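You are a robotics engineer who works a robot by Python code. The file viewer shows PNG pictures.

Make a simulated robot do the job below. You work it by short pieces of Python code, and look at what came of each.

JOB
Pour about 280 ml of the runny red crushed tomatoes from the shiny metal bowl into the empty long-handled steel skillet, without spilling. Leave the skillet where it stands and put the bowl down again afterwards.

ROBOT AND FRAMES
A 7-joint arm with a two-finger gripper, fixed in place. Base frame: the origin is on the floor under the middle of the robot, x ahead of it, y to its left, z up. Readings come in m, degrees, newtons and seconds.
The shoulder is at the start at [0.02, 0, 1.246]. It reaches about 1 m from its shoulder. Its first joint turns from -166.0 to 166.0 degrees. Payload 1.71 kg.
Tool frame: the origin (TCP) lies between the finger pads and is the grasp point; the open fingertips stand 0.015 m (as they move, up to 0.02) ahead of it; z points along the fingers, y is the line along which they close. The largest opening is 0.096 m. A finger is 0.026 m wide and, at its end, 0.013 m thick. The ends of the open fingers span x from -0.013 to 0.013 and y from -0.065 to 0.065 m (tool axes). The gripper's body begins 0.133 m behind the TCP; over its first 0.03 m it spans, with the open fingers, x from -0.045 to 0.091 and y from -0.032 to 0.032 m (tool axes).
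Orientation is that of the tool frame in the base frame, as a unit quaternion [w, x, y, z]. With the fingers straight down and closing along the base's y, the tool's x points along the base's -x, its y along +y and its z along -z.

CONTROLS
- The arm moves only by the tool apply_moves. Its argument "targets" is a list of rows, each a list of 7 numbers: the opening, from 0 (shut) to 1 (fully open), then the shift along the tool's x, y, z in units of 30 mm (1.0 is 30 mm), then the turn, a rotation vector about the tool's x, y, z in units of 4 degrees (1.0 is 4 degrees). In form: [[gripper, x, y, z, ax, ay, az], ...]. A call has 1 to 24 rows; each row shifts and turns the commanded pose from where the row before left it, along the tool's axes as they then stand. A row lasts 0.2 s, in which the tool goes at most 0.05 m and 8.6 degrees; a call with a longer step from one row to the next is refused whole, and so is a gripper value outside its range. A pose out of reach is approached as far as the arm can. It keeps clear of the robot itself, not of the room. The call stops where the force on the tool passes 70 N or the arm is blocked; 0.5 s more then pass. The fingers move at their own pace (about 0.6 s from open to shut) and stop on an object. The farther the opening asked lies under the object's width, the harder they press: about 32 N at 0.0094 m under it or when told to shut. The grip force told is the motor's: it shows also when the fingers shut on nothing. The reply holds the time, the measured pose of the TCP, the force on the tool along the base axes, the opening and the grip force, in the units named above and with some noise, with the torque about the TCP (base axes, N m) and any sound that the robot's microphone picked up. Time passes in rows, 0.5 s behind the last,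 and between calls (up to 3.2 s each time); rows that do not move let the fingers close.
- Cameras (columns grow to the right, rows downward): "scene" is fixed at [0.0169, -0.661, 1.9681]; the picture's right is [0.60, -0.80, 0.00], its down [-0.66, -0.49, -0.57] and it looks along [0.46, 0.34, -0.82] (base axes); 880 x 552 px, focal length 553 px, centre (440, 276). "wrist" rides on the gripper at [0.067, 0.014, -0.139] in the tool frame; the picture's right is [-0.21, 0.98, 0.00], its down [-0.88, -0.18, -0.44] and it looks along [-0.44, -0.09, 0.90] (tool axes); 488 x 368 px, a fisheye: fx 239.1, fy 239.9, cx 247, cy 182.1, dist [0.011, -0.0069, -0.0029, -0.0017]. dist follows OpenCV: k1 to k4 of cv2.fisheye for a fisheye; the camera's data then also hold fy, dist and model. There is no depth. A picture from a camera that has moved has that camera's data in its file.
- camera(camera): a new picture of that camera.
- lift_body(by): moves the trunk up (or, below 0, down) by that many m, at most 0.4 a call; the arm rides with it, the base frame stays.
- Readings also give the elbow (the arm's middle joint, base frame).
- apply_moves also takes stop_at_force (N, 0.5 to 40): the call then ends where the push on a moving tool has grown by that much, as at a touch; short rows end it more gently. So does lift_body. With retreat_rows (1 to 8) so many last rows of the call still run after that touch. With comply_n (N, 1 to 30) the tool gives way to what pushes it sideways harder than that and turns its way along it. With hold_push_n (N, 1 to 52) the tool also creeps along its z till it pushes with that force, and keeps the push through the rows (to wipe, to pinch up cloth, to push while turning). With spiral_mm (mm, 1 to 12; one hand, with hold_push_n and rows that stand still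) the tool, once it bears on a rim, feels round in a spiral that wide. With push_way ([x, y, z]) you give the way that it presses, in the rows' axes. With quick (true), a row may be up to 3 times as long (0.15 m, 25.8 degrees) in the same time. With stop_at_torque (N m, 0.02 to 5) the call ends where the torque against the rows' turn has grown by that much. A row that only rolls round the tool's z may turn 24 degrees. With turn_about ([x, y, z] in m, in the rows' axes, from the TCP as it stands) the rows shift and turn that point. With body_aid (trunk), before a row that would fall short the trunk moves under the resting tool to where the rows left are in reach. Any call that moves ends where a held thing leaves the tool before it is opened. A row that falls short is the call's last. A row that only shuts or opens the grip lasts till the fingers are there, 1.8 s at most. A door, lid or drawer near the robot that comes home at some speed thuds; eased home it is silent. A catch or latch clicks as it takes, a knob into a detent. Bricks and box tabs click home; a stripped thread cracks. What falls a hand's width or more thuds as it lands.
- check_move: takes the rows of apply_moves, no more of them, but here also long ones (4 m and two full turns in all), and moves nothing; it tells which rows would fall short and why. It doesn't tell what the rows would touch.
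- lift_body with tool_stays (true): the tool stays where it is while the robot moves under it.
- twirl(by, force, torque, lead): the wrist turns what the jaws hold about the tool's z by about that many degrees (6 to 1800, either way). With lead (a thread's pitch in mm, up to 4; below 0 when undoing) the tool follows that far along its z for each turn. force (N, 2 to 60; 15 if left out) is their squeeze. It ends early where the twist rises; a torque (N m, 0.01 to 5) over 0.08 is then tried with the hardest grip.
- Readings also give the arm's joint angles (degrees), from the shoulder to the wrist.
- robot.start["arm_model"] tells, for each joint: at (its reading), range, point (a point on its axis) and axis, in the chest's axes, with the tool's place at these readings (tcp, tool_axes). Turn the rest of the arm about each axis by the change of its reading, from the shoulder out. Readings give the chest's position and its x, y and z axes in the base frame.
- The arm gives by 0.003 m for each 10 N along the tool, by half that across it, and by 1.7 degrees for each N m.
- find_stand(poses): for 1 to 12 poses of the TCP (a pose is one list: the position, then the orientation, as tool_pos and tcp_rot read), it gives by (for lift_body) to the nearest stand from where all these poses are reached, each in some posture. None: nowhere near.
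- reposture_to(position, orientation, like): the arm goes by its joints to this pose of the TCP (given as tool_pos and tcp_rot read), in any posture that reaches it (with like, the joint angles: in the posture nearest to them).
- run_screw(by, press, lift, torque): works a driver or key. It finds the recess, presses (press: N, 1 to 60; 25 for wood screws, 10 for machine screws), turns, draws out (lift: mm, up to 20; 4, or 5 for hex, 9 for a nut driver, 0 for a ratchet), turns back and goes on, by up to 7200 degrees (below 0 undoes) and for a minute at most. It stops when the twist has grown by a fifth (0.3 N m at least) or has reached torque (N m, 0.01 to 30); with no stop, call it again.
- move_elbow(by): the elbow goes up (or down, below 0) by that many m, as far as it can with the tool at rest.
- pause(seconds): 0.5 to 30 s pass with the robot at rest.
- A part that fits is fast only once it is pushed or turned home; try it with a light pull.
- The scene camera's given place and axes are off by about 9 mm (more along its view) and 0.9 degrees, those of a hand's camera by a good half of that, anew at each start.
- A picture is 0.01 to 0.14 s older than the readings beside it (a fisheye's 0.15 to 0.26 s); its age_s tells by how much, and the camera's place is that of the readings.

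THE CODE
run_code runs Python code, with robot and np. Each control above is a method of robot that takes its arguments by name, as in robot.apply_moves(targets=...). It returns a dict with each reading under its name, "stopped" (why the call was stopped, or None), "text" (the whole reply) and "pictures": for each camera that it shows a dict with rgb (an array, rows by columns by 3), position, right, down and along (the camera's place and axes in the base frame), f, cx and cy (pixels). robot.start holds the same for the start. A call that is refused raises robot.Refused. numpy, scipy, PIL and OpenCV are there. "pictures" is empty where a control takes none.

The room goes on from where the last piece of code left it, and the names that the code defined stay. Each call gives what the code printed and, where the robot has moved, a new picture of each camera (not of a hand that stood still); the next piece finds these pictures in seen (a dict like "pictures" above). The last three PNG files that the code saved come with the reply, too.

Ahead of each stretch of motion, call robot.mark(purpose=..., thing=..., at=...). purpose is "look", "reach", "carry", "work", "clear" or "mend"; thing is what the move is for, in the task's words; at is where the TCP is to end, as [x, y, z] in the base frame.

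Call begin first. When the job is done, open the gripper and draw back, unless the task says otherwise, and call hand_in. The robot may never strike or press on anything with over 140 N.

Request:
begin()

```text
The code runs in /workdir/runs/start0.
time: 0.0
tool_pos: [0.1422, -0.3752, 1.3273]
tcp_rot: [0.0, 0.0, 1.0, -0.001]
force: [0.2, -0.5, 0.0]
torque: [0.04, 0.01, -0.01]
width: 0.0959
grip_force: 0.0
joint angles: [70.1, 2.0, -5.6, 104.9, 1.1, 72.8, -76.0]
elbow: [0.0351, -0.0494, 1.6474]
trunk travel left (down, up): [-0.325, 0.061]
chest position: [0.0206, -0.0003, 1.2462]
chest axes: [[0.9999, 0.0001, -0.0165], [-0.0001, 1.0, 0.0001], [0.0165, -0.0001, 0.9999]]
at 0 s; pictures: scene, wrist
```

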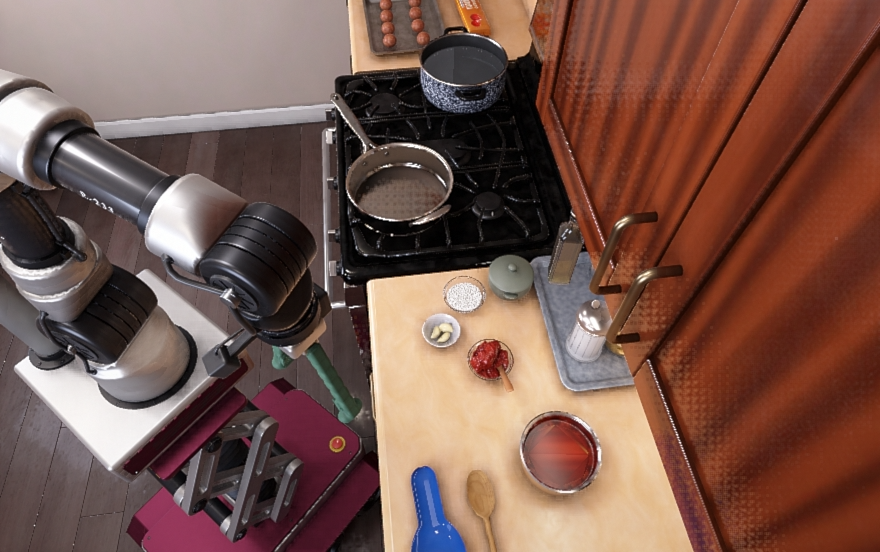

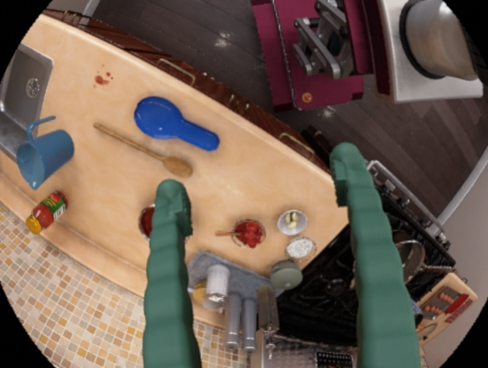

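```python
import json
from PIL import Image
s=robot.start
for k,v in s.items():
    if k!='pictures': print(k, v)
for c,p in s['pictures'].items():
    print(c,{k:(v if k!='rgb' else v.shape) for k,v in p.items()})
sc=s['pictures']['scene']
im=Image.fromarray(sc['rgb'])
im.save('s0.png')
im.crop((480,370,660,530)).resize((1080,960),Image.LANCZOS).save('a.png')
im.crop((310,70,530,260)).resize((1100,950),Image.LANCZOS).save('b.png')
Image.fromarray(s['pictures']['wrist']['rgb']).resize((1464,1104),Image.LANCZOS).save('c.png')
```

```text
stopped None
text time: 0.0
tool_pos: [0.1422, -0.3752, 1.3273]
tcp_rot: [0.0, 0.0, 1.0, -0.001]
force: [0.2, -0.5, 0.0]
torque: [0.04, 0.01, -0.01]
width: 0.0959
grip_force: 0.0
joint angles: [70.1, 2.0, -5.6, 104.9, 1.1, 72.8, -76.0]
elbow: [0.0351, -0.0494, 1.6474]
trunk travel left (down, up): [-0.325, 0.061]
chest position: [0.0206, -0.0003, 1.2462]
chest axes: [[0.9999, 0.0001, -0.0165], [-0.0001, 1.0, 0.0001], [0.0165, -0.0001, 0.9999]]
time 0.0
tool_pos [0.1422, -0.3752, 1.3273]
tcp_rot [0.0, 0.0, 1.0, -0.001]
force [0.2, -0.5, 0.0]
torque [0.04, 0.01, -0.01]
width 0.0959
grip_force 0.0
joint angles [70.1, 2.0, -5.6, 104.9, 1.1, 72.8, -76.0]
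elbow [0.0351, -0.0494, 1.6474]
trunk travel left (down, up) [-0.325, 0.061]
chest position [0.0206, -0.0003, 1.2462]
chest axes [[0.9999, 0.0001, -0.0165], [-0.0001, 1.0, 0.0001], [0.0165, -0.0001, 0.9999]]
arm_model {'at': [70.06, 2.0, -5.64, 104.85, 1.14, 72.79, -76.04], 'range': [[-164.0, 164.0], [-84.0, 118.0], [-147.0, 147.0], [2.0, 147.0], [-164.0, 164.0], [-115.0, 115.0], [-172.0, 172.0]], 'point': [[0.0022, 0.0001, -0.1689], [-0.0005, 0.0001, 0.0005], [-0.0011, -0.0039, 0.1212], [0.0071, -0.0504, 0.4016], [0.0353, -0.1614, 0.4077], [0.0904, -0.3742, 0.3421], [0.0928, -0.3744, 0.2722]], 'axis': [[0.0165, -0.0001, -0.9999], [0.9399, 0.341, 0.0155], [-0.0046, -0.0327, 0.9995], [0.9689, 0.247, 0.0125], [0.2401, -0.9277, -0.2858], [0.9699, 0.2413, 0.0316], [0.0332, -0.0024, -0.9994]], 'slides': [False, False, False, False, False, False, False], 'tcp': [0.099, -0.3749, 0.0853], 'tool_axes': [[-0.9995, -0.0001, -0.0332], [-0.0001, 1.0, -0.0024], [0.0332, -0.0024, -0.9994]]}
scene {'position': array([ 0.0169, -0.661 ,  1.9681]), 'right': array([ 0.5987, -0.801 ,  0.    ]), 'down': array([-0.6574, -0.4914, -0.5713]), 'along': array([ 0.4576,  0.342 , -0.8208]), 'f': 552.8, 'cx': 440.0, 'cy': 276.0, 'age_s': 0.048, 'rgb': (552, 880, 3)}
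wrist {'position': array([ 0.0753, -0.3599,  1.4666]), 'right': array([ 0.2067,  0.9784, -0.0015]), 'down': array([ 0.8762, -0.1845,  0.4453]), 'along': array([ 0.4353, -0.0933, -0.8954]), 'f': 239.1, 'cx': 247.0, 'cy': 182.1, 'fy': 239.9, 'dist': array([ 0.011 , -0.0069, -0.0029, -0.0017]), 'model': 'fisheye', 'age_s': 0.233, 'rgb': (368, 488, 3)}
at 0 s; pictures: a.png, b.png, c.png
```

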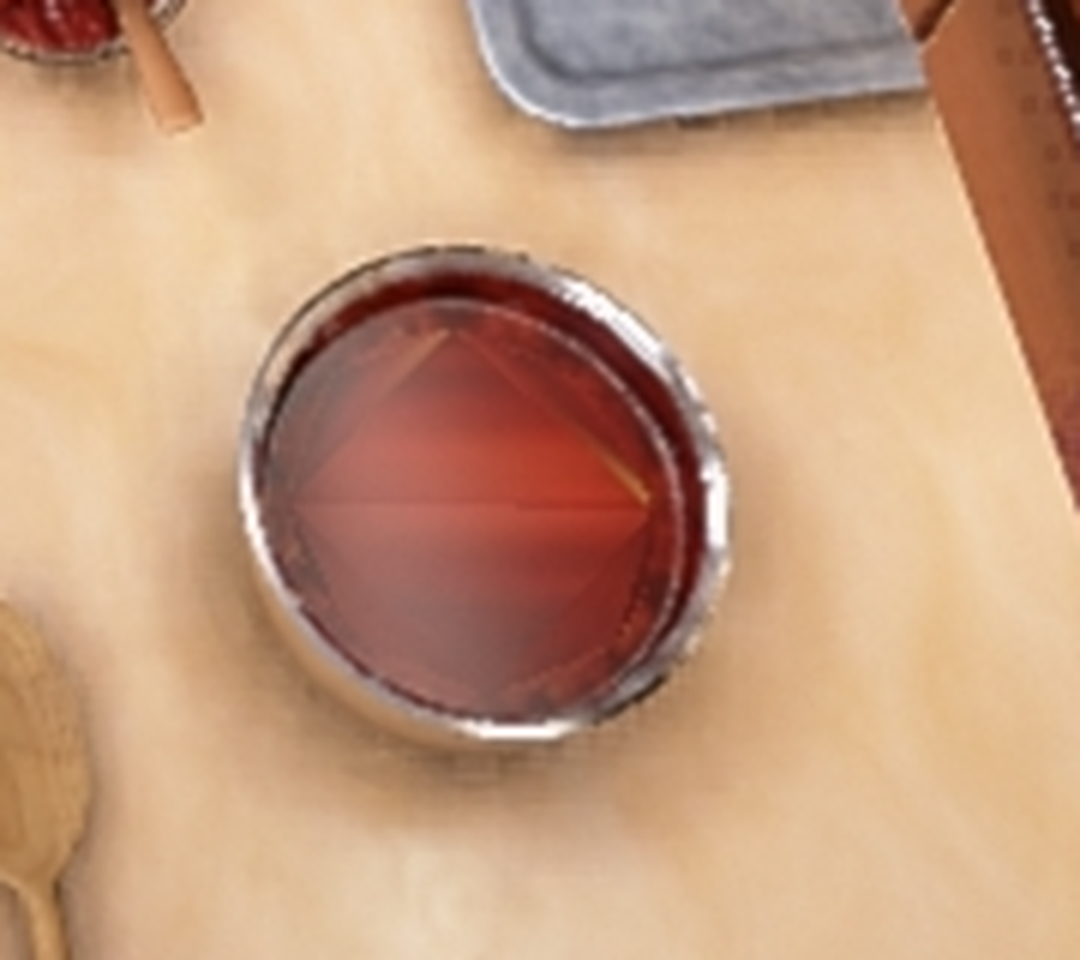

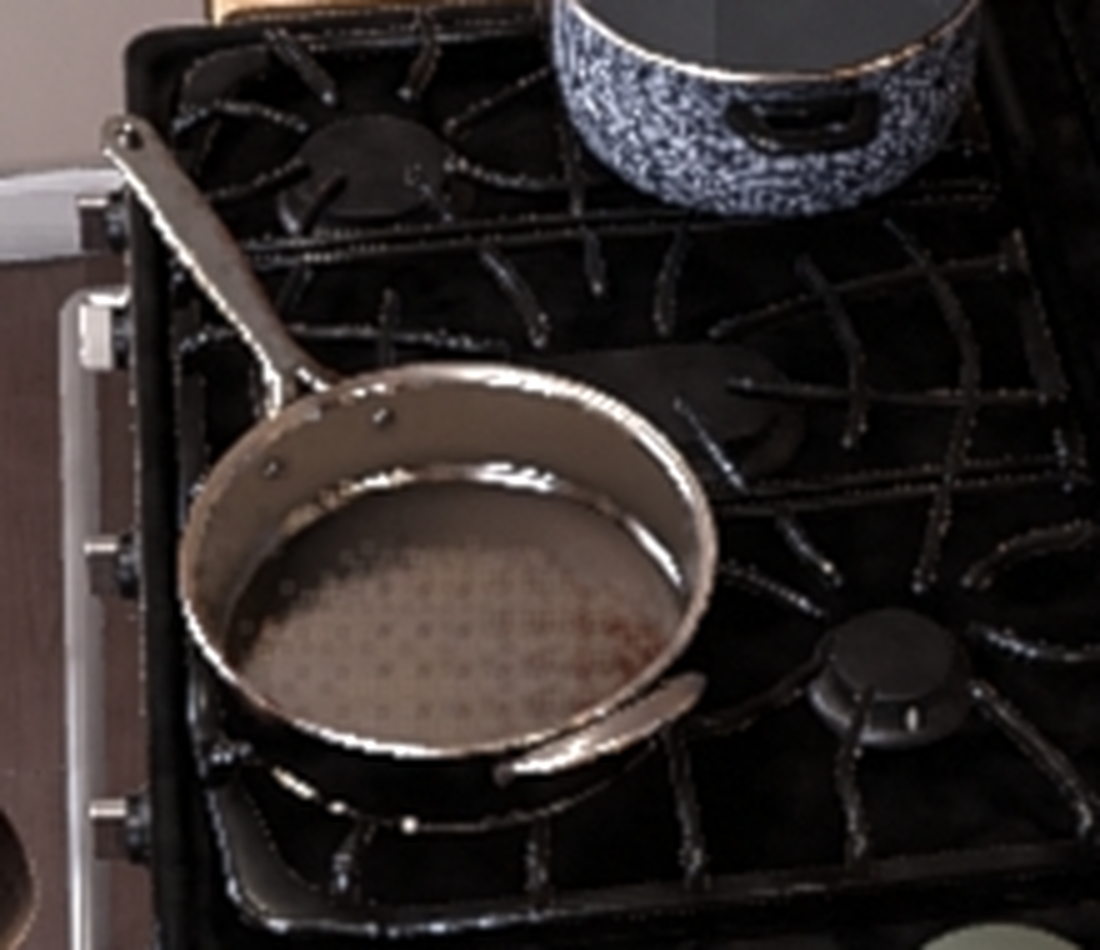

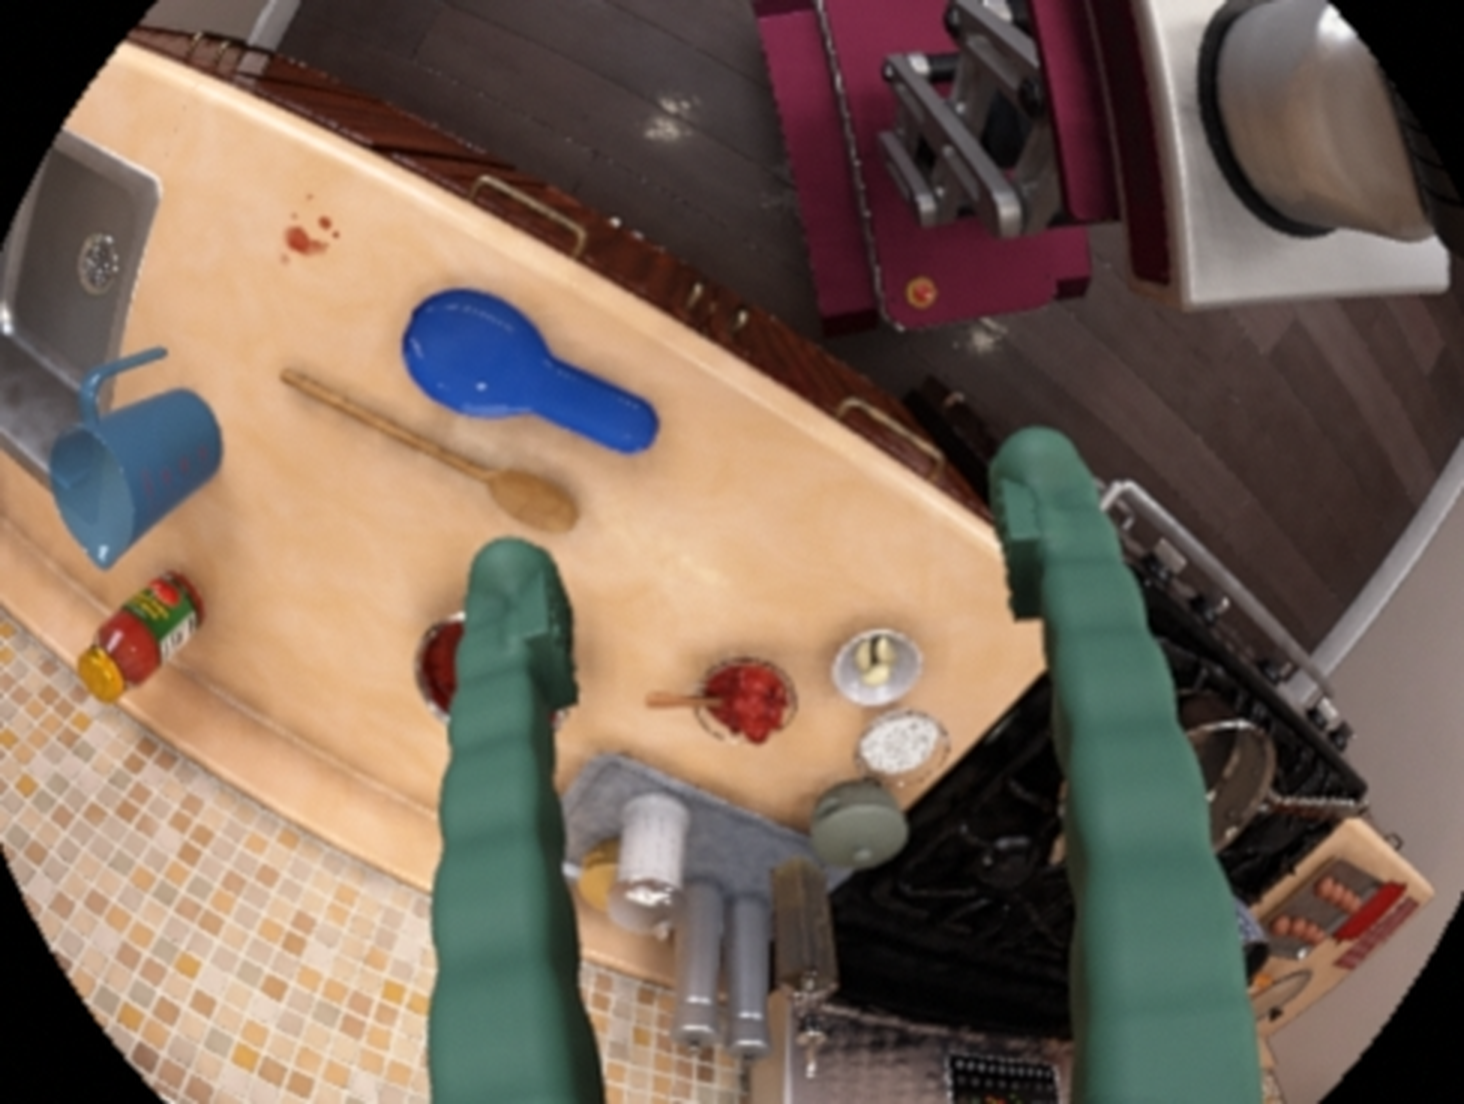

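```python
import cv2
from scipy.spatial.transform import Rotation as Rot
from scipy.optimize import least_squares
np.set_printoptions(precision=4,suppress=True,linewidth=150)
def ray(p,u,v):
    if p.get('model')=='fisheye':
        K=np.array([[p['f'],0,p['cx']],[0,p['fy'],p['cy']],[0,0,1]])
        x=(u-p['cx'])/p['f'];y=(v-p['cy'])/p['fy']
        rd=np.hypot(x,y);th=rd;k=p['dist']
        for i in range(20):
            th=rd/(1+k[0]*th**2+k[1]*th**4+k[2]*th**6+k[3]*th**8)
        d=np.array([np.sin(th)*x/rd,np.sin(th)*y/rd,np.cos(th)])
    else:
        d=np.array([(u-p['cx'])/p['f'],(v-p['cy'])/p['f'],1])
    w=d[0]*np.array(p['right'])+d[1]*np.array(p['down'])+d[2]*np.array(p['along'])
    return np.array(p['position']),w/np.linalg.norm(w)
def proj(p,X):
    X=np.atleast_2d(X)-np.array(p['position'])
    c=np.stack([X@np.array(p['right']),X@np.array(p['down']),X@np.array(p['along'])],1)
    if p.get('model')=='fisheye':
        r=np.hypot(c[:,0],c[:,1]);th=np.arctan2(r,c[:,2]);k=p['dist']
        td=th*(1+k[0]*th**2+k[1]*th**4+k[2]*th**6+k[3]*th**8)
        return np.stack([p['cx']+p['f']*td*c[:,0]/r,p['cy']+p['fy']*td*c[:,1]/r],1)
    return np.stack([p['cx']+p['f']*c[:,0]/c[:,2],p['cy']+p['f']*c[:,1]/c[:,2]],1)
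def onz(p,u,v,z):
    o,d=ray(p,u,v);return o+d*(z-o[2])/d[2]
def tri(*obs):
    A=np.zeros((3,3));b=np.zeros(3)
    for p,u,v in obs:
        o,d=ray(p,u,v);M=np.eye(3)-np.outer(d,d);A+=M;b+=M@o
    X=np.linalg.solve(A,b)
    return X,[np.linalg.norm(np.cross(X-ray(p,u,v)[0],ray(p,u,v)[1])) for p,u,v in obs]
w0=s['pictures']['wrist']
for n,a,b in [('garlic',(441,330),(876/3,663/3)),('salt',(464,294),(898/3,744/3)),('paste',(490,358),(748/3,698/3)),('pastespoon',(510,390),(648/3,701/3)),('knob',(513,267),(862/3,844/3)),('spoon',(481,492),(533/3,500/3)),('bluetip',(424,467),(655/3,432/3)),('sugar',(595,303),(645/3,897/3))]:
    print(n,tri((sc,*a),(w0,b[0]-.33,b[1]-.33)))
im.crop((340,230,700,552)).resize((1440,1288),Image.LANCZOS).save('a.png')
```

```text
garlic (array([ 0.4821, -0.3167,  0.9291]), [np.float64(0.002970713468142277), np.float64(0.002970713468142275)])
salt (array([ 0.5835, -0.3053,  0.9352]), [np.float64(0.002891120819659688), np.float64(0.0028911208196598123)])
paste (array([ 0.4836, -0.4399,  0.9444]), [np.float64(0.001840550098552624), np.float64(0.0018405500985526869)])
pastespoon (array([ 0.4298, -0.5165,  0.9939]), [np.float64(1.9081719099184766e-05), np.float64(1.908171909915831e-05)])
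knob (array([ 0.6944, -0.3591,  0.9629]), [np.float64(0.0006818745136093671), np.float64(0.0006818745136092013)])
spoon (array([ 0.2559, -0.5724,  0.941 ]), [np.float64(0.0021429470391018694), np.float64(0.002142947039101737)])
bluetip (array([ 0.2301, -0.462 ,  0.9254]), [np.float64(0.00499010590079172), np.float64(0.004990105900791755)])
sugar (array([ 0.648 , -0.5689,  1.046 ]), [np.float64(0.014078694362606793), np.float64(0.014078694362606704)])
at 0 s; pictures: a.png
```

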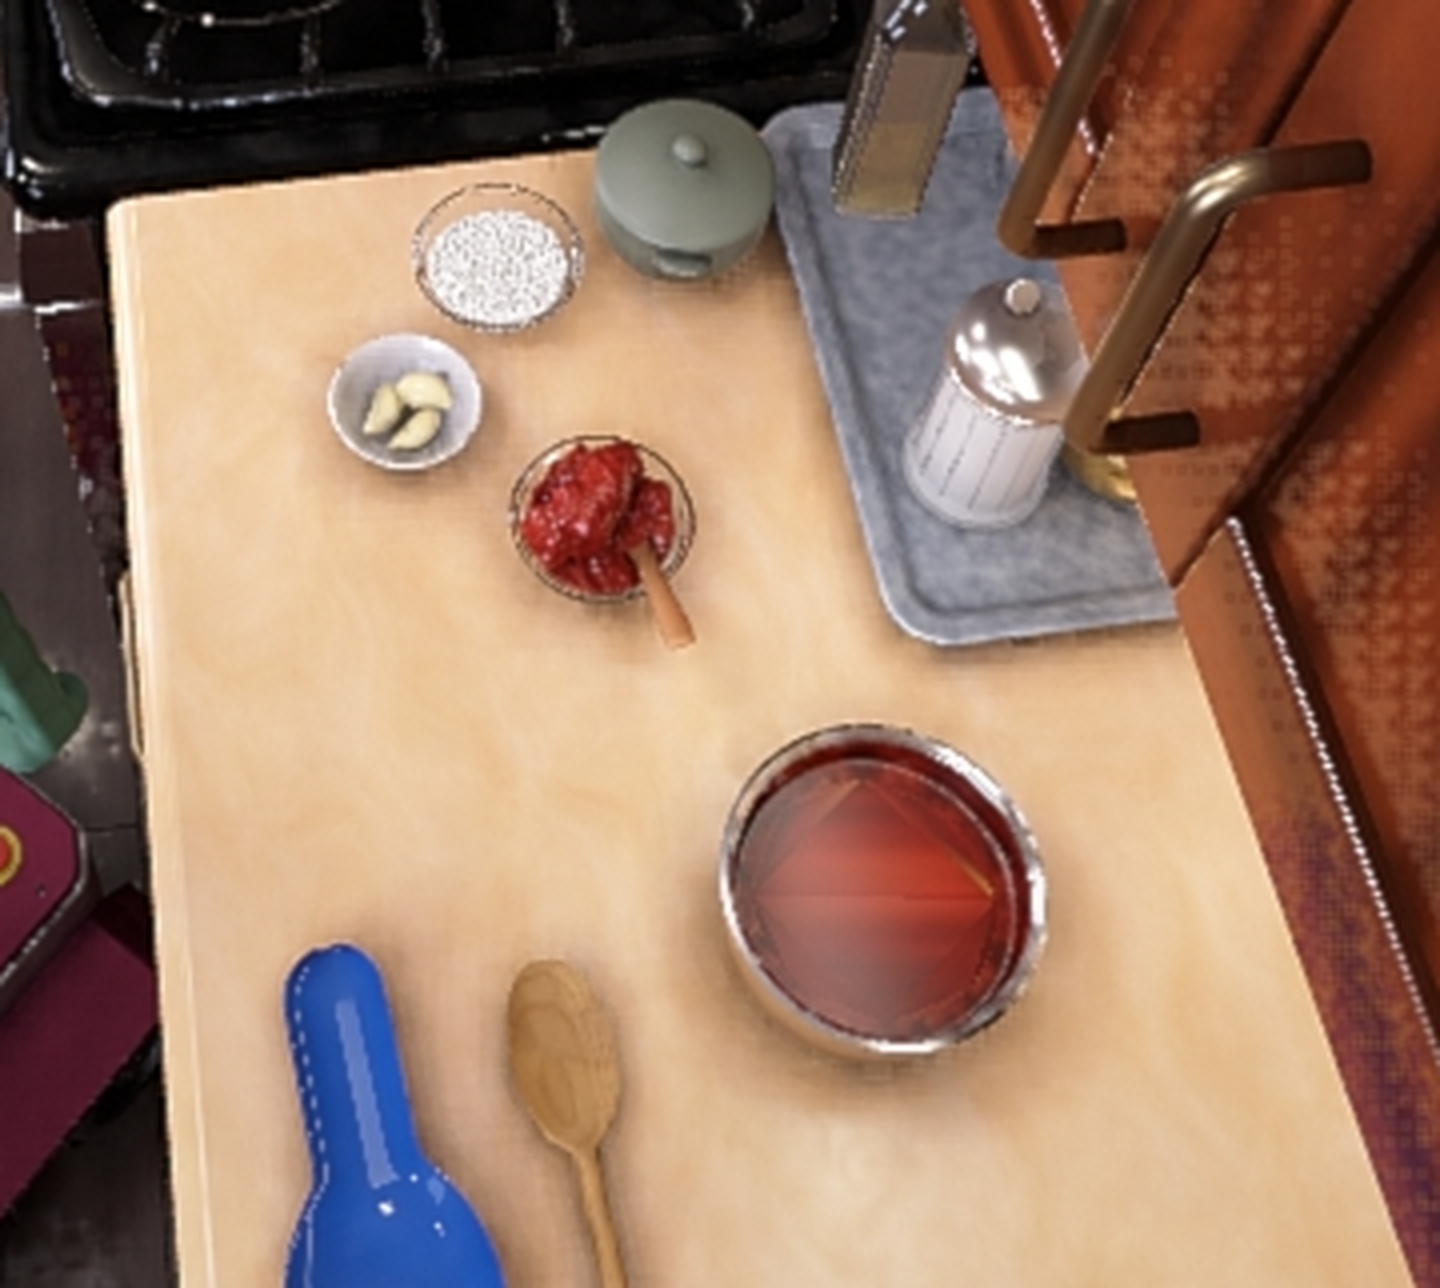

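```python
def fitc(P):
    P=np.array(P);A=np.c_[2*P[:,0],2*P[:,1],np.ones(len(P))];b=(P[:,:2]**2).sum(1)
    x=np.linalg.lstsq(A,b,rcond=None)[0];r=np.sqrt(x[2]+x[0]**2+x[1]**2)
    return x[:2],r,np.std(np.linalg.norm(P[:,:2]-x[:2],axis=1))
rim_b=[(480+x/6-.42,370+y/6-.42) for x,y in [(455,245),(560,265),(660,345),(715,440),(731,520),(705,630),(640,700),(520,742),(400,715),(300,630),(250,540),(239,470),(270,350),(350,275)]]
liq_b=[(480+x/6-.42,370+y/6-.42) for x,y in [(450,298),(540,320),(620,390),(665,465),(680,540),(650,640),(350,322),(290,385)]]
rim_s=[(310+x/5-.4,70+y/5-.4) for x,y in [(450,363),(560,380),(660,440),(717,545),(690,640),(600,715),(420,757),(300,730),(210,660),(180,570),(215,470),(330,388)]]
bot_s=[(310+x/5-.4,70+y/5-.4) for x,y in [(450,480),(560,497),(640,550),(680,610),(330,505),(250,580)]]
for z in [0.96,0.98,1.0,1.02,1.04]:
    print(z,fitc([onz(sc,u,v,z) for u,v in rim_b]),fitc([onz(sc,u,v,z) for u,v in liq_b]),fitc([onz(sc,u,v,z) for u,v in rim_s]))
for n,a in [('corner',(367,281)),('edge',(384,550)),('edge2',(489,268)),('tray',(575,391)),('panhandle',(335,96))]:
    print(n,onz(sc,*a,0.915))
print(tri((sc,335,96),(w0,1365/3,797/3)))
Image.fromarray(w0['rgb']).crop((340,200,488,360)).resize((1036,1120),Image.LANCZOS).save('a.png')
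Image.fromarray(w0['rgb']).crop((120,170,220,270)).resize((1000,1000),Image.LANCZOS).save('b.png')
```

```text
0.96 (array([ 0.4005, -0.6478]), np.float64(0.0744267185061511), np.float64(0.0007228302367437869)) (array([ 0.3926, -0.6468]), np.float64(0.06303263698098709), np.float64(0.0008006282785306724)) (array([0.7551, 0.0198]), np.float64(0.13623505118778786), np.float64(0.0012073029764203143))
0.98 (array([ 0.3929, -0.648 ]), np.float64(0.0729501443864006), np.float64(0.0007084897896305098)) (array([ 0.3852, -0.6471]), np.float64(0.06178211348171), np.float64(0.0007847443725980976)) (array([0.7404, 0.0062]), np.float64(0.1335322429110705), np.float64(0.0011833509284801726))
1.0 (array([ 0.3853, -0.6483]), np.float64(0.07147357026664569), np.float64(0.0006941493425172556)) (array([ 0.3777, -0.6474]), np.float64(0.06053158998244078), np.float64(0.0007688604666655545)) (array([ 0.7258, -0.0073]), np.float64(0.13082943463435848), np.float64(0.0011593988805401263))
1.02 (array([ 0.3777, -0.6485]), np.float64(0.06999699614689404), np.float64(0.0006798088954039969)) (array([ 0.3703, -0.6477]), np.float64(0.05928106648316165), np.float64(0.0007529765607329836)) (array([ 0.7111, -0.0208]), np.float64(0.12812662635764333), np.float64(0.0011354468326000284))
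1.04 (array([ 0.3701, -0.6488]), np.float64(0.06852042202714465), np.float64(0.0006654684482907471)) (array([ 0.3628, -0.648 ]), np.float64(0.05803054298388728), np.float64(0.0007370926548004057)) (array([ 0.6965, -0.0343]), np.float64(0.12542381808093053), np.float64(0.0011114947846599134))
corner [ 0.492  -0.0958  0.915 ]
edge [ 0.0847 -0.4897  0.915 ]
edge2 [ 0.6911 -0.3005  0.915 ]
tray [ 0.5403 -0.6115  0.915 ]
panhandle [0.9425 0.4242 0.915 ]
(array([0.868 , 0.3537, 0.9972]), [np.float64(0.012281797197901543), np.float64(0.012281797197901581)])
at 0 s; pictures: a.png, b.png
```

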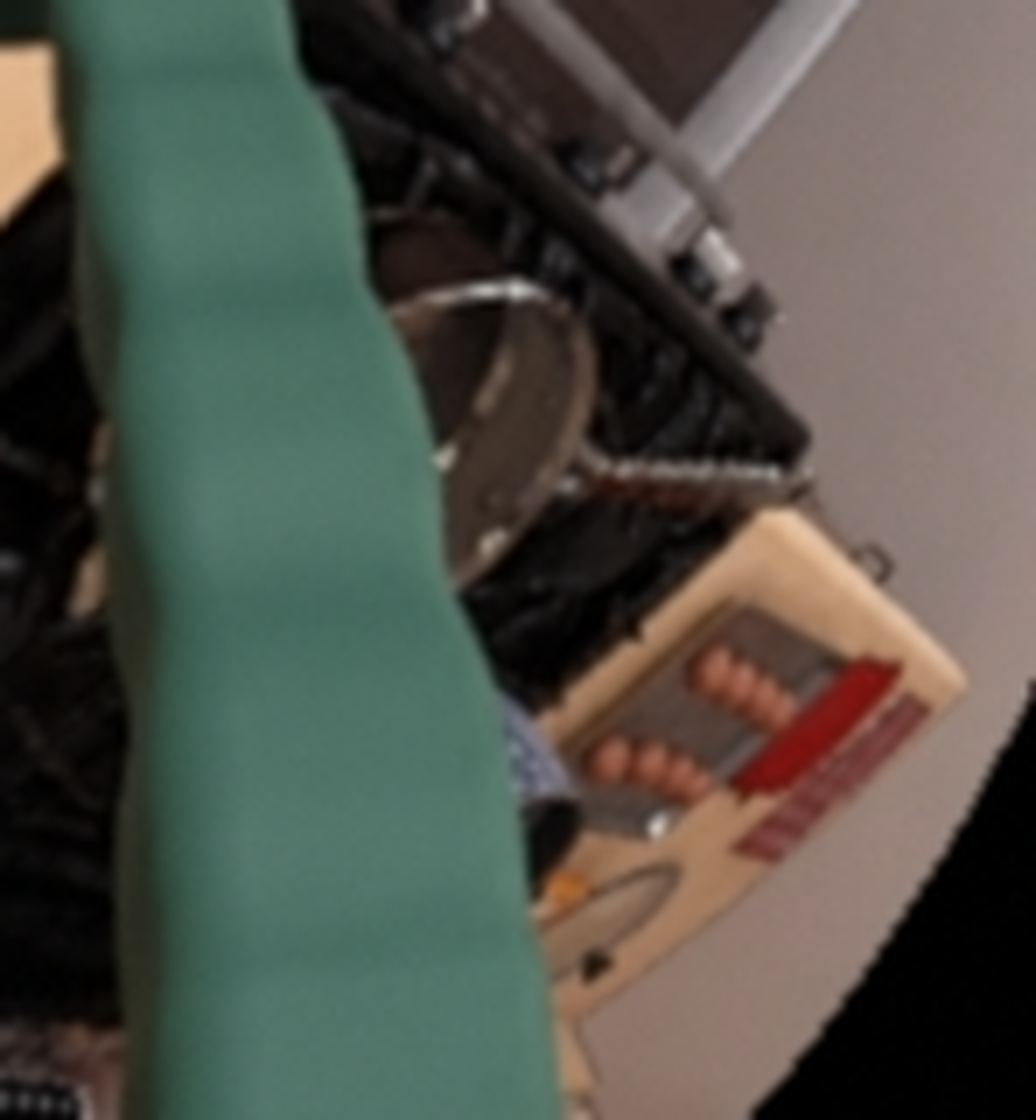

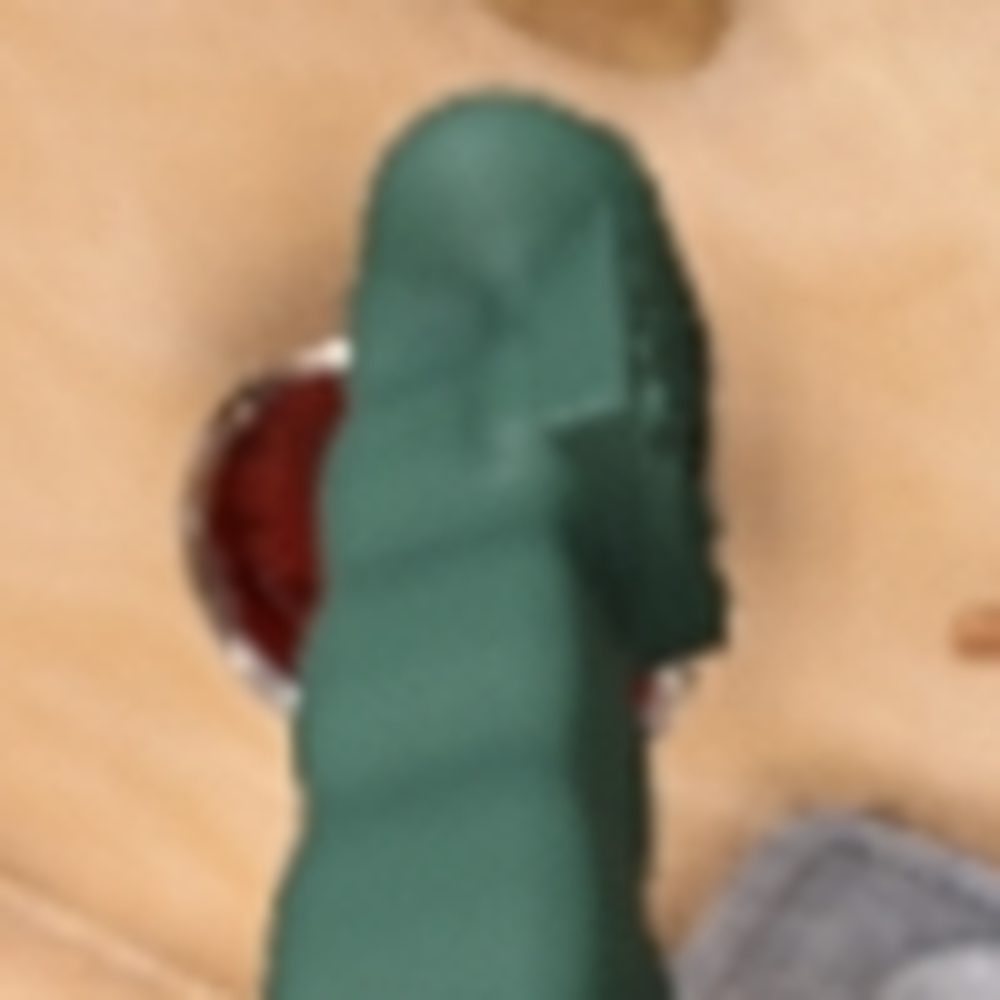

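```python
U=np.array([0.719,0.695,0]);N=np.array([0.695,-0.719,0])
for z in [1.3,1.37,1.42,1.5]:
    print(z,[ (round(onz(sc,u,v,z)@U,3),round(onz(sc,u,v,z)@N,3)) for u,v in [(536,104),(585,240),(633,376),(692,550),(594,289),(612,339)]])
for (u,v) in [(30,225),(100,270),(143,290)]:
    X=onz(w0,u,v,0.915);print('back',X@U,X@N)
r=robot.pause(seconds=2)
print(r['text'])
```

```text
1.3 [(np.float64(0.382), np.float64(0.774)), (np.float64(0.053), np.float64(0.776)), (np.float64(-0.176), np.float64(0.776)), (np.float64(-0.383), np.float64(0.773)), (np.float64(-0.037), np.float64(0.764)), (np.float64(-0.119), np.float64(0.765))]
1.37 [(np.float64(0.295), np.float64(0.744)), (np.float64(0.001), np.float64(0.746)), (np.float64(-0.204), np.float64(0.746)), (np.float64(-0.39), np.float64(0.743)), (np.float64(-0.08), np.float64(0.735)), (np.float64(-0.154), np.float64(0.736))]
1.42 [(np.float64(0.233), np.float64(0.723)), (np.float64(-0.037), np.float64(0.724)), (np.float64(-0.225), np.float64(0.724)), (np.float64(-0.395), np.float64(0.722)), (np.float64(-0.111), np.float64(0.714)), (np.float64(-0.178), np.float64(0.715))]
1.5 [(np.float64(0.134), np.float64(0.688)), (np.float64(-0.097), np.float64(0.69)), (np.float64(-0.257), np.float64(0.689)), (np.float64(-0.402), np.float64(0.688)), (np.float64(-0.16), np.float64(0.681)), (np.float64(-0.218), np.float64(0.682))]
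back -0.6905396411686257 1.2208920197920554
back -0.3111558661172012 1.1929399727598653
back -0.11862978147355766 1.1691537959983378
time: 2.0
tool_pos: [0.144, -0.375, 1.3282]
tcp_rot: [0.0, 0.0, 1.0, -0.002]
force: [0.0, -1.2, 0.0]
mean force: [-0.01, 0.02, 0.11]
torque: [0.02, 0.01, -0.01]
width: 0.0959
grip_force: 0.1
joint angles: [70.0, 1.8, -5.5, 105.0, 1.1, 72.8, -75.9]
elbow: [0.0324, -0.0477, 1.6473]
trunk travel left (down, up): [-0.325, 0.061]
chest position: [0.0206, -0.0003, 1.2462]
chest axes: [[0.9999, 0.0001, -0.0165], [-0.0001, 1.0, 0.0], [0.0165, 0.0, 0.9999]]
at 2 s; pictures: scene, wrist
```

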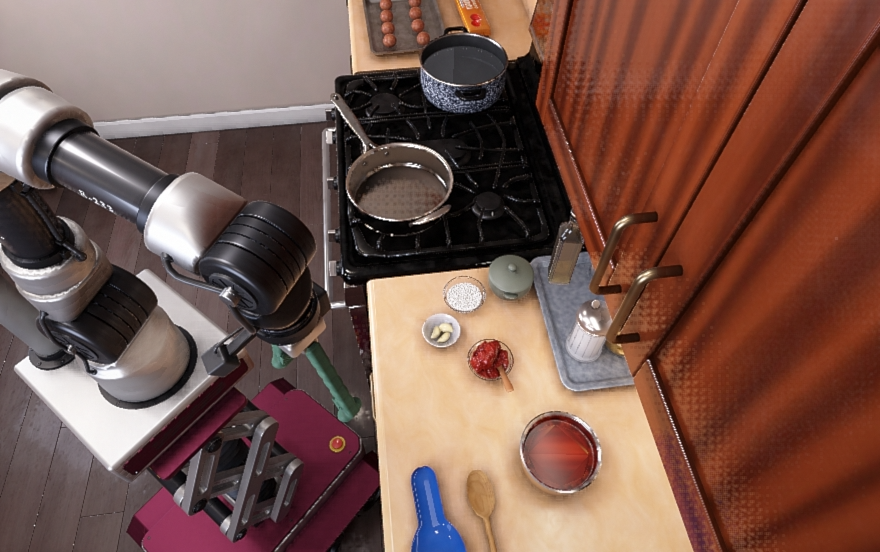

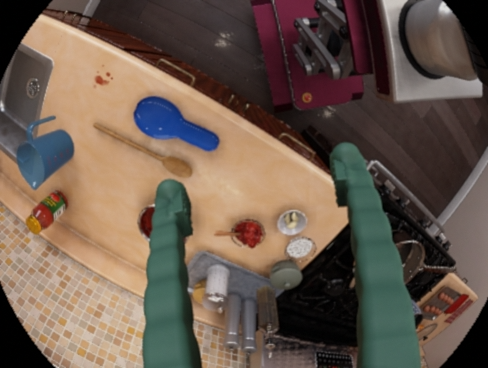

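```python
from scipy.spatial.transform import Slerp
def q2R(q): return Rot.from_quat([q[1],q[2],q[3],q[0]]).as_matrix()
def R2q(R):
    q=Rot.from_matrix(R).as_quat();return [q[3],q[0],q[1],q[2]]
def rv(v,deg): 
    v=np.array(v,float);return Rot.from_rotvec(v/np.linalg.norm(v)*np.radians(deg)).as_matrix()
def az(a): return np.array([np.cos(np.radians(a)),np.sin(np.radians(a)),0])
def toolR(a,lean):
    # tool y points outward from the bowl at azimuth a; hand leans outward by lean
    y=az(a);z=np.array([0,0,-1.]);x=np.cross(y,z)
    R=np.c_[x,y,z]
    return R@rv([1,0,0],lean)
print(toolR(134,12))
def rows_from(poses,p,R):
    rows=[]
    for (g,p1,R1) in poses:
        d=R.T@(p1-p)/0.03;w=np.degrees(Rot.from_matrix(R.T@R1).as_rotvec())/4
        rows.append([float(g)]+[float(v) for v in d]+[float(v) for v in w]);p,R=p1,R1
    return rows
def mj(t): return 10*t**3-15*t**4+6*t**5
def cs(t): return 0.5-0.5*np.cos(np.pi*t)
def bez(P,t):
    P=[np.array(a,float) for a in P]
    while len(P)>1: P=[a*(1-t)+b*t for a,b in zip(P[:-1],P[1:])]
    return P[0]
def path(P,R0,R1,g0,g1,n,ease=cs):
    w=Rot.from_matrix(R0.T@R1).as_rotvec();out=[]
    for i in range(1,n+1):
        t=ease(i/n);out.append((g0+(g1-g0)*t,bez(P,t),R0@Rot.from_rotvec(w*t).as_matrix()))
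    return out
cmd={'p':np.array([0.143,-0.375,1.3278]),'R':q2R([0,0,1,-0.0015]),'g':1.0}
log=[]
def go(poses,**kw):
    r=None
    for i in range(0,len(poses),24):
        ch=poses[i:i+24]
        r=robot.apply_moves(targets=rows_from(ch,cmd['p'],cmd['R']),**kw)
        cmd['g'],cmd['p'],cmd['R']=ch[-1]
        log.append(r)
        if r['stopped']:
            print('STOPPED',r['stopped']);break
    e=np.array(r['tool_pos'])-cmd['p'];er=np.degrees(Rot.from_matrix(q2R(r['tcp_rot'])@cmd['R'].T).as_rotvec())
    print(r['text']);print('err',e,er)
    return r
def chk(poses):
    print(robot.check_move(targets=rows_from(poses,cmd['p'],cmd['R']))['text'])
B=np.array([0.393,-0.648,0.98]);S=np.array([0.725,-0.008,1.0])
Rg=toolR(134,12);pg=B+0.07*az(134)
def pourpose(a,tilt,lip):
    # tilt>0: lip on the tool's +x side
    R=toolR(a,12);x=R[:,0]*np.sign(tilt)
    Rt=rv(np.cross([0,0,1],x),abs(tilt))
    off=0.07*az(a)-0.072*x
    return lip+Rt@off,Rt@R
for a in [134,160,180]:
  for sg in [1,-1]:
    ps=[(0.5,pg+[0,0,.1],Rg),(0.5,pg,Rg),(0.5,pg+[0,0,.1],Rg)]
    for t in [1,20,40,60,70]:
        x=toolR(a,12)[:,0]*sg
        p,R=pourpose(a,sg*t,S+0.03*x+[0,0,0.06]);ps.append((0.5,p,R))
    print(a,sg);chk(ps)
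```

```text
[[-0.7193 -0.6795  0.1444]
 [-0.6947  0.7036 -0.1496]
 [ 0.     -0.2079 -0.9781]]
134 1
every row is in reach
134 -1
would fall short: row 7, 8 (row 7: joint 6 at its end (1 is at the shoulder); short by 0.023 m and 18.0 degrees; no clear posture reaches the last pose from here; with body_aid the robot looks for a place from which the rows are in reach)
160 1
every row is in reach
160 -1
every row is in reach
180 1
every row is in reach
180 -1
every row is in reach
at 2 s; pictures: scene, wrist
```

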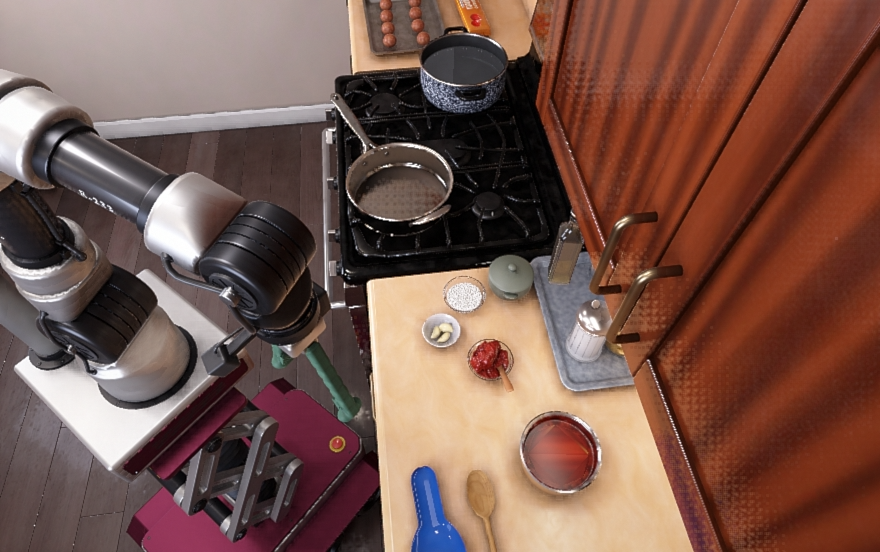

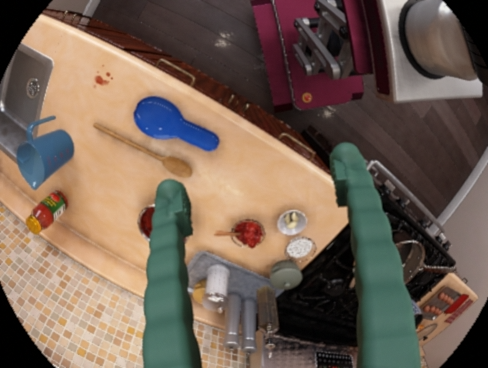

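```python
p1=np.array([0.275,-0.526,1.075])
robot.mark(purpose='reach',thing='shiny metal bowl',at=[float(v) for v in pg])
p0=cmd['p']
r=go(path([p0,p0*0.6+p1*0.4+[0,0,-0.02],p1],cmd['R'],Rg,1.0,0.4,14))
```

```text
time: 6.5
tool_pos: [0.2735, -0.5248, 1.0743]
tcp_rot: [0.037, -0.372, 0.923, -0.097]
force: [-0.8, -1.0, 0.2]
torque: [0.0, -0.02, 0.0]
width: 0.0385
grip_force: 0.0
joint angles: [73.5, 35.8, 7.3, 101.4, 1.6, 31.5, -113.0]
elbow: [0.1015, -0.2552, 1.5486]
joints allow a turn about the tool's z of: [330.0, -110.0]
trunk travel left (down, up): [-0.325, 0.061]
chest position: [0.0206, -0.0003, 1.2463]
chest axes: [[0.9999, 0.0001, -0.0164], [-0.0001, 1.0, 0.0], [0.0164, 0.0, 0.9999]]
err [-0.0015  0.0012 -0.0007] [-0.0884  0.2221 -0.1211]
at 6 s; pictures: scene, wrist
```

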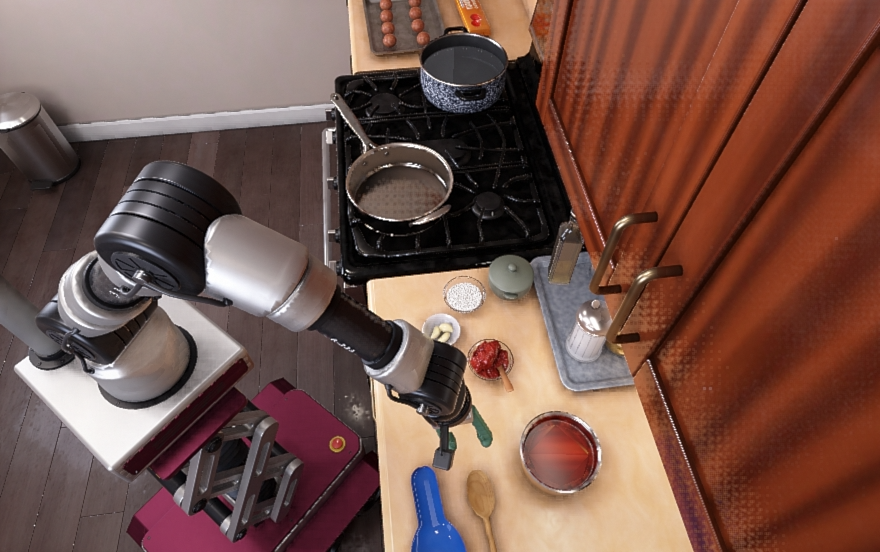

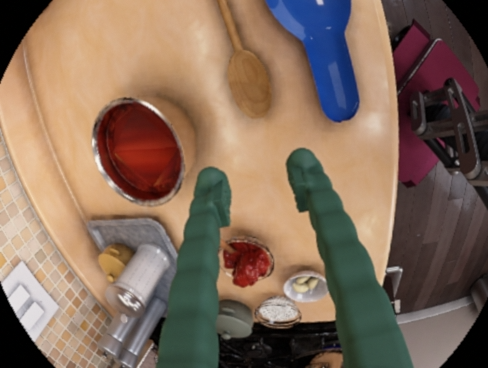

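```python
def grab(cam,n=1):
    ps=[robot.camera(camera=cam)['pictures'][cam] for i in range(n)]
    p=dict(ps[0]);p['rgb']=np.mean([q['rgb'].astype(float) for q in ps],0).round().astype(np.uint8)
    for k in ['position','right','down','along']: p[k]=np.mean([q[k] for q in ps],0)
    return p
def zoom(p,box,k,name,curves=(),gamma=1.0):
    a=p['rgb']
    if gamma!=1: a=(255*(a/255.)**gamma).astype(np.uint8)
    I=np.array(Image.fromarray(a).crop(box).resize(((box[2]-box[0])*k,(box[3]-box[1])*k),Image.BICUBIC))
    for X,col in curves:
        uv=(proj(p,X)+0.5-np.array(box[:2]))*k
        for q in uv: cv2.circle(I,(int(q[0]),int(q[1])),1,col,-1)
    Image.fromarray(I).save(name)
def circ(c,r,R=np.eye(3),n=120):
    t=np.linspace(0,2*np.pi,n,endpoint=False);return np.array(c)+(R@np.stack([r*np.cos(t),r*np.sin(t),0*t])).T
w1=grab('wrist',4);s1=grab('scene',4)
print(w1['position'])
zoom(w1,(80,85,210,215),8,'a.png',gamma=0.8)
zoom(s1,(505,400,615,510),9,'b.png')
zoom(w1,(0,0,488,368),3,'c.png')
```

```text
[ 0.1949 -0.5413  1.2073]
at 6 s; pictures: a.png, b.png, c.png
```

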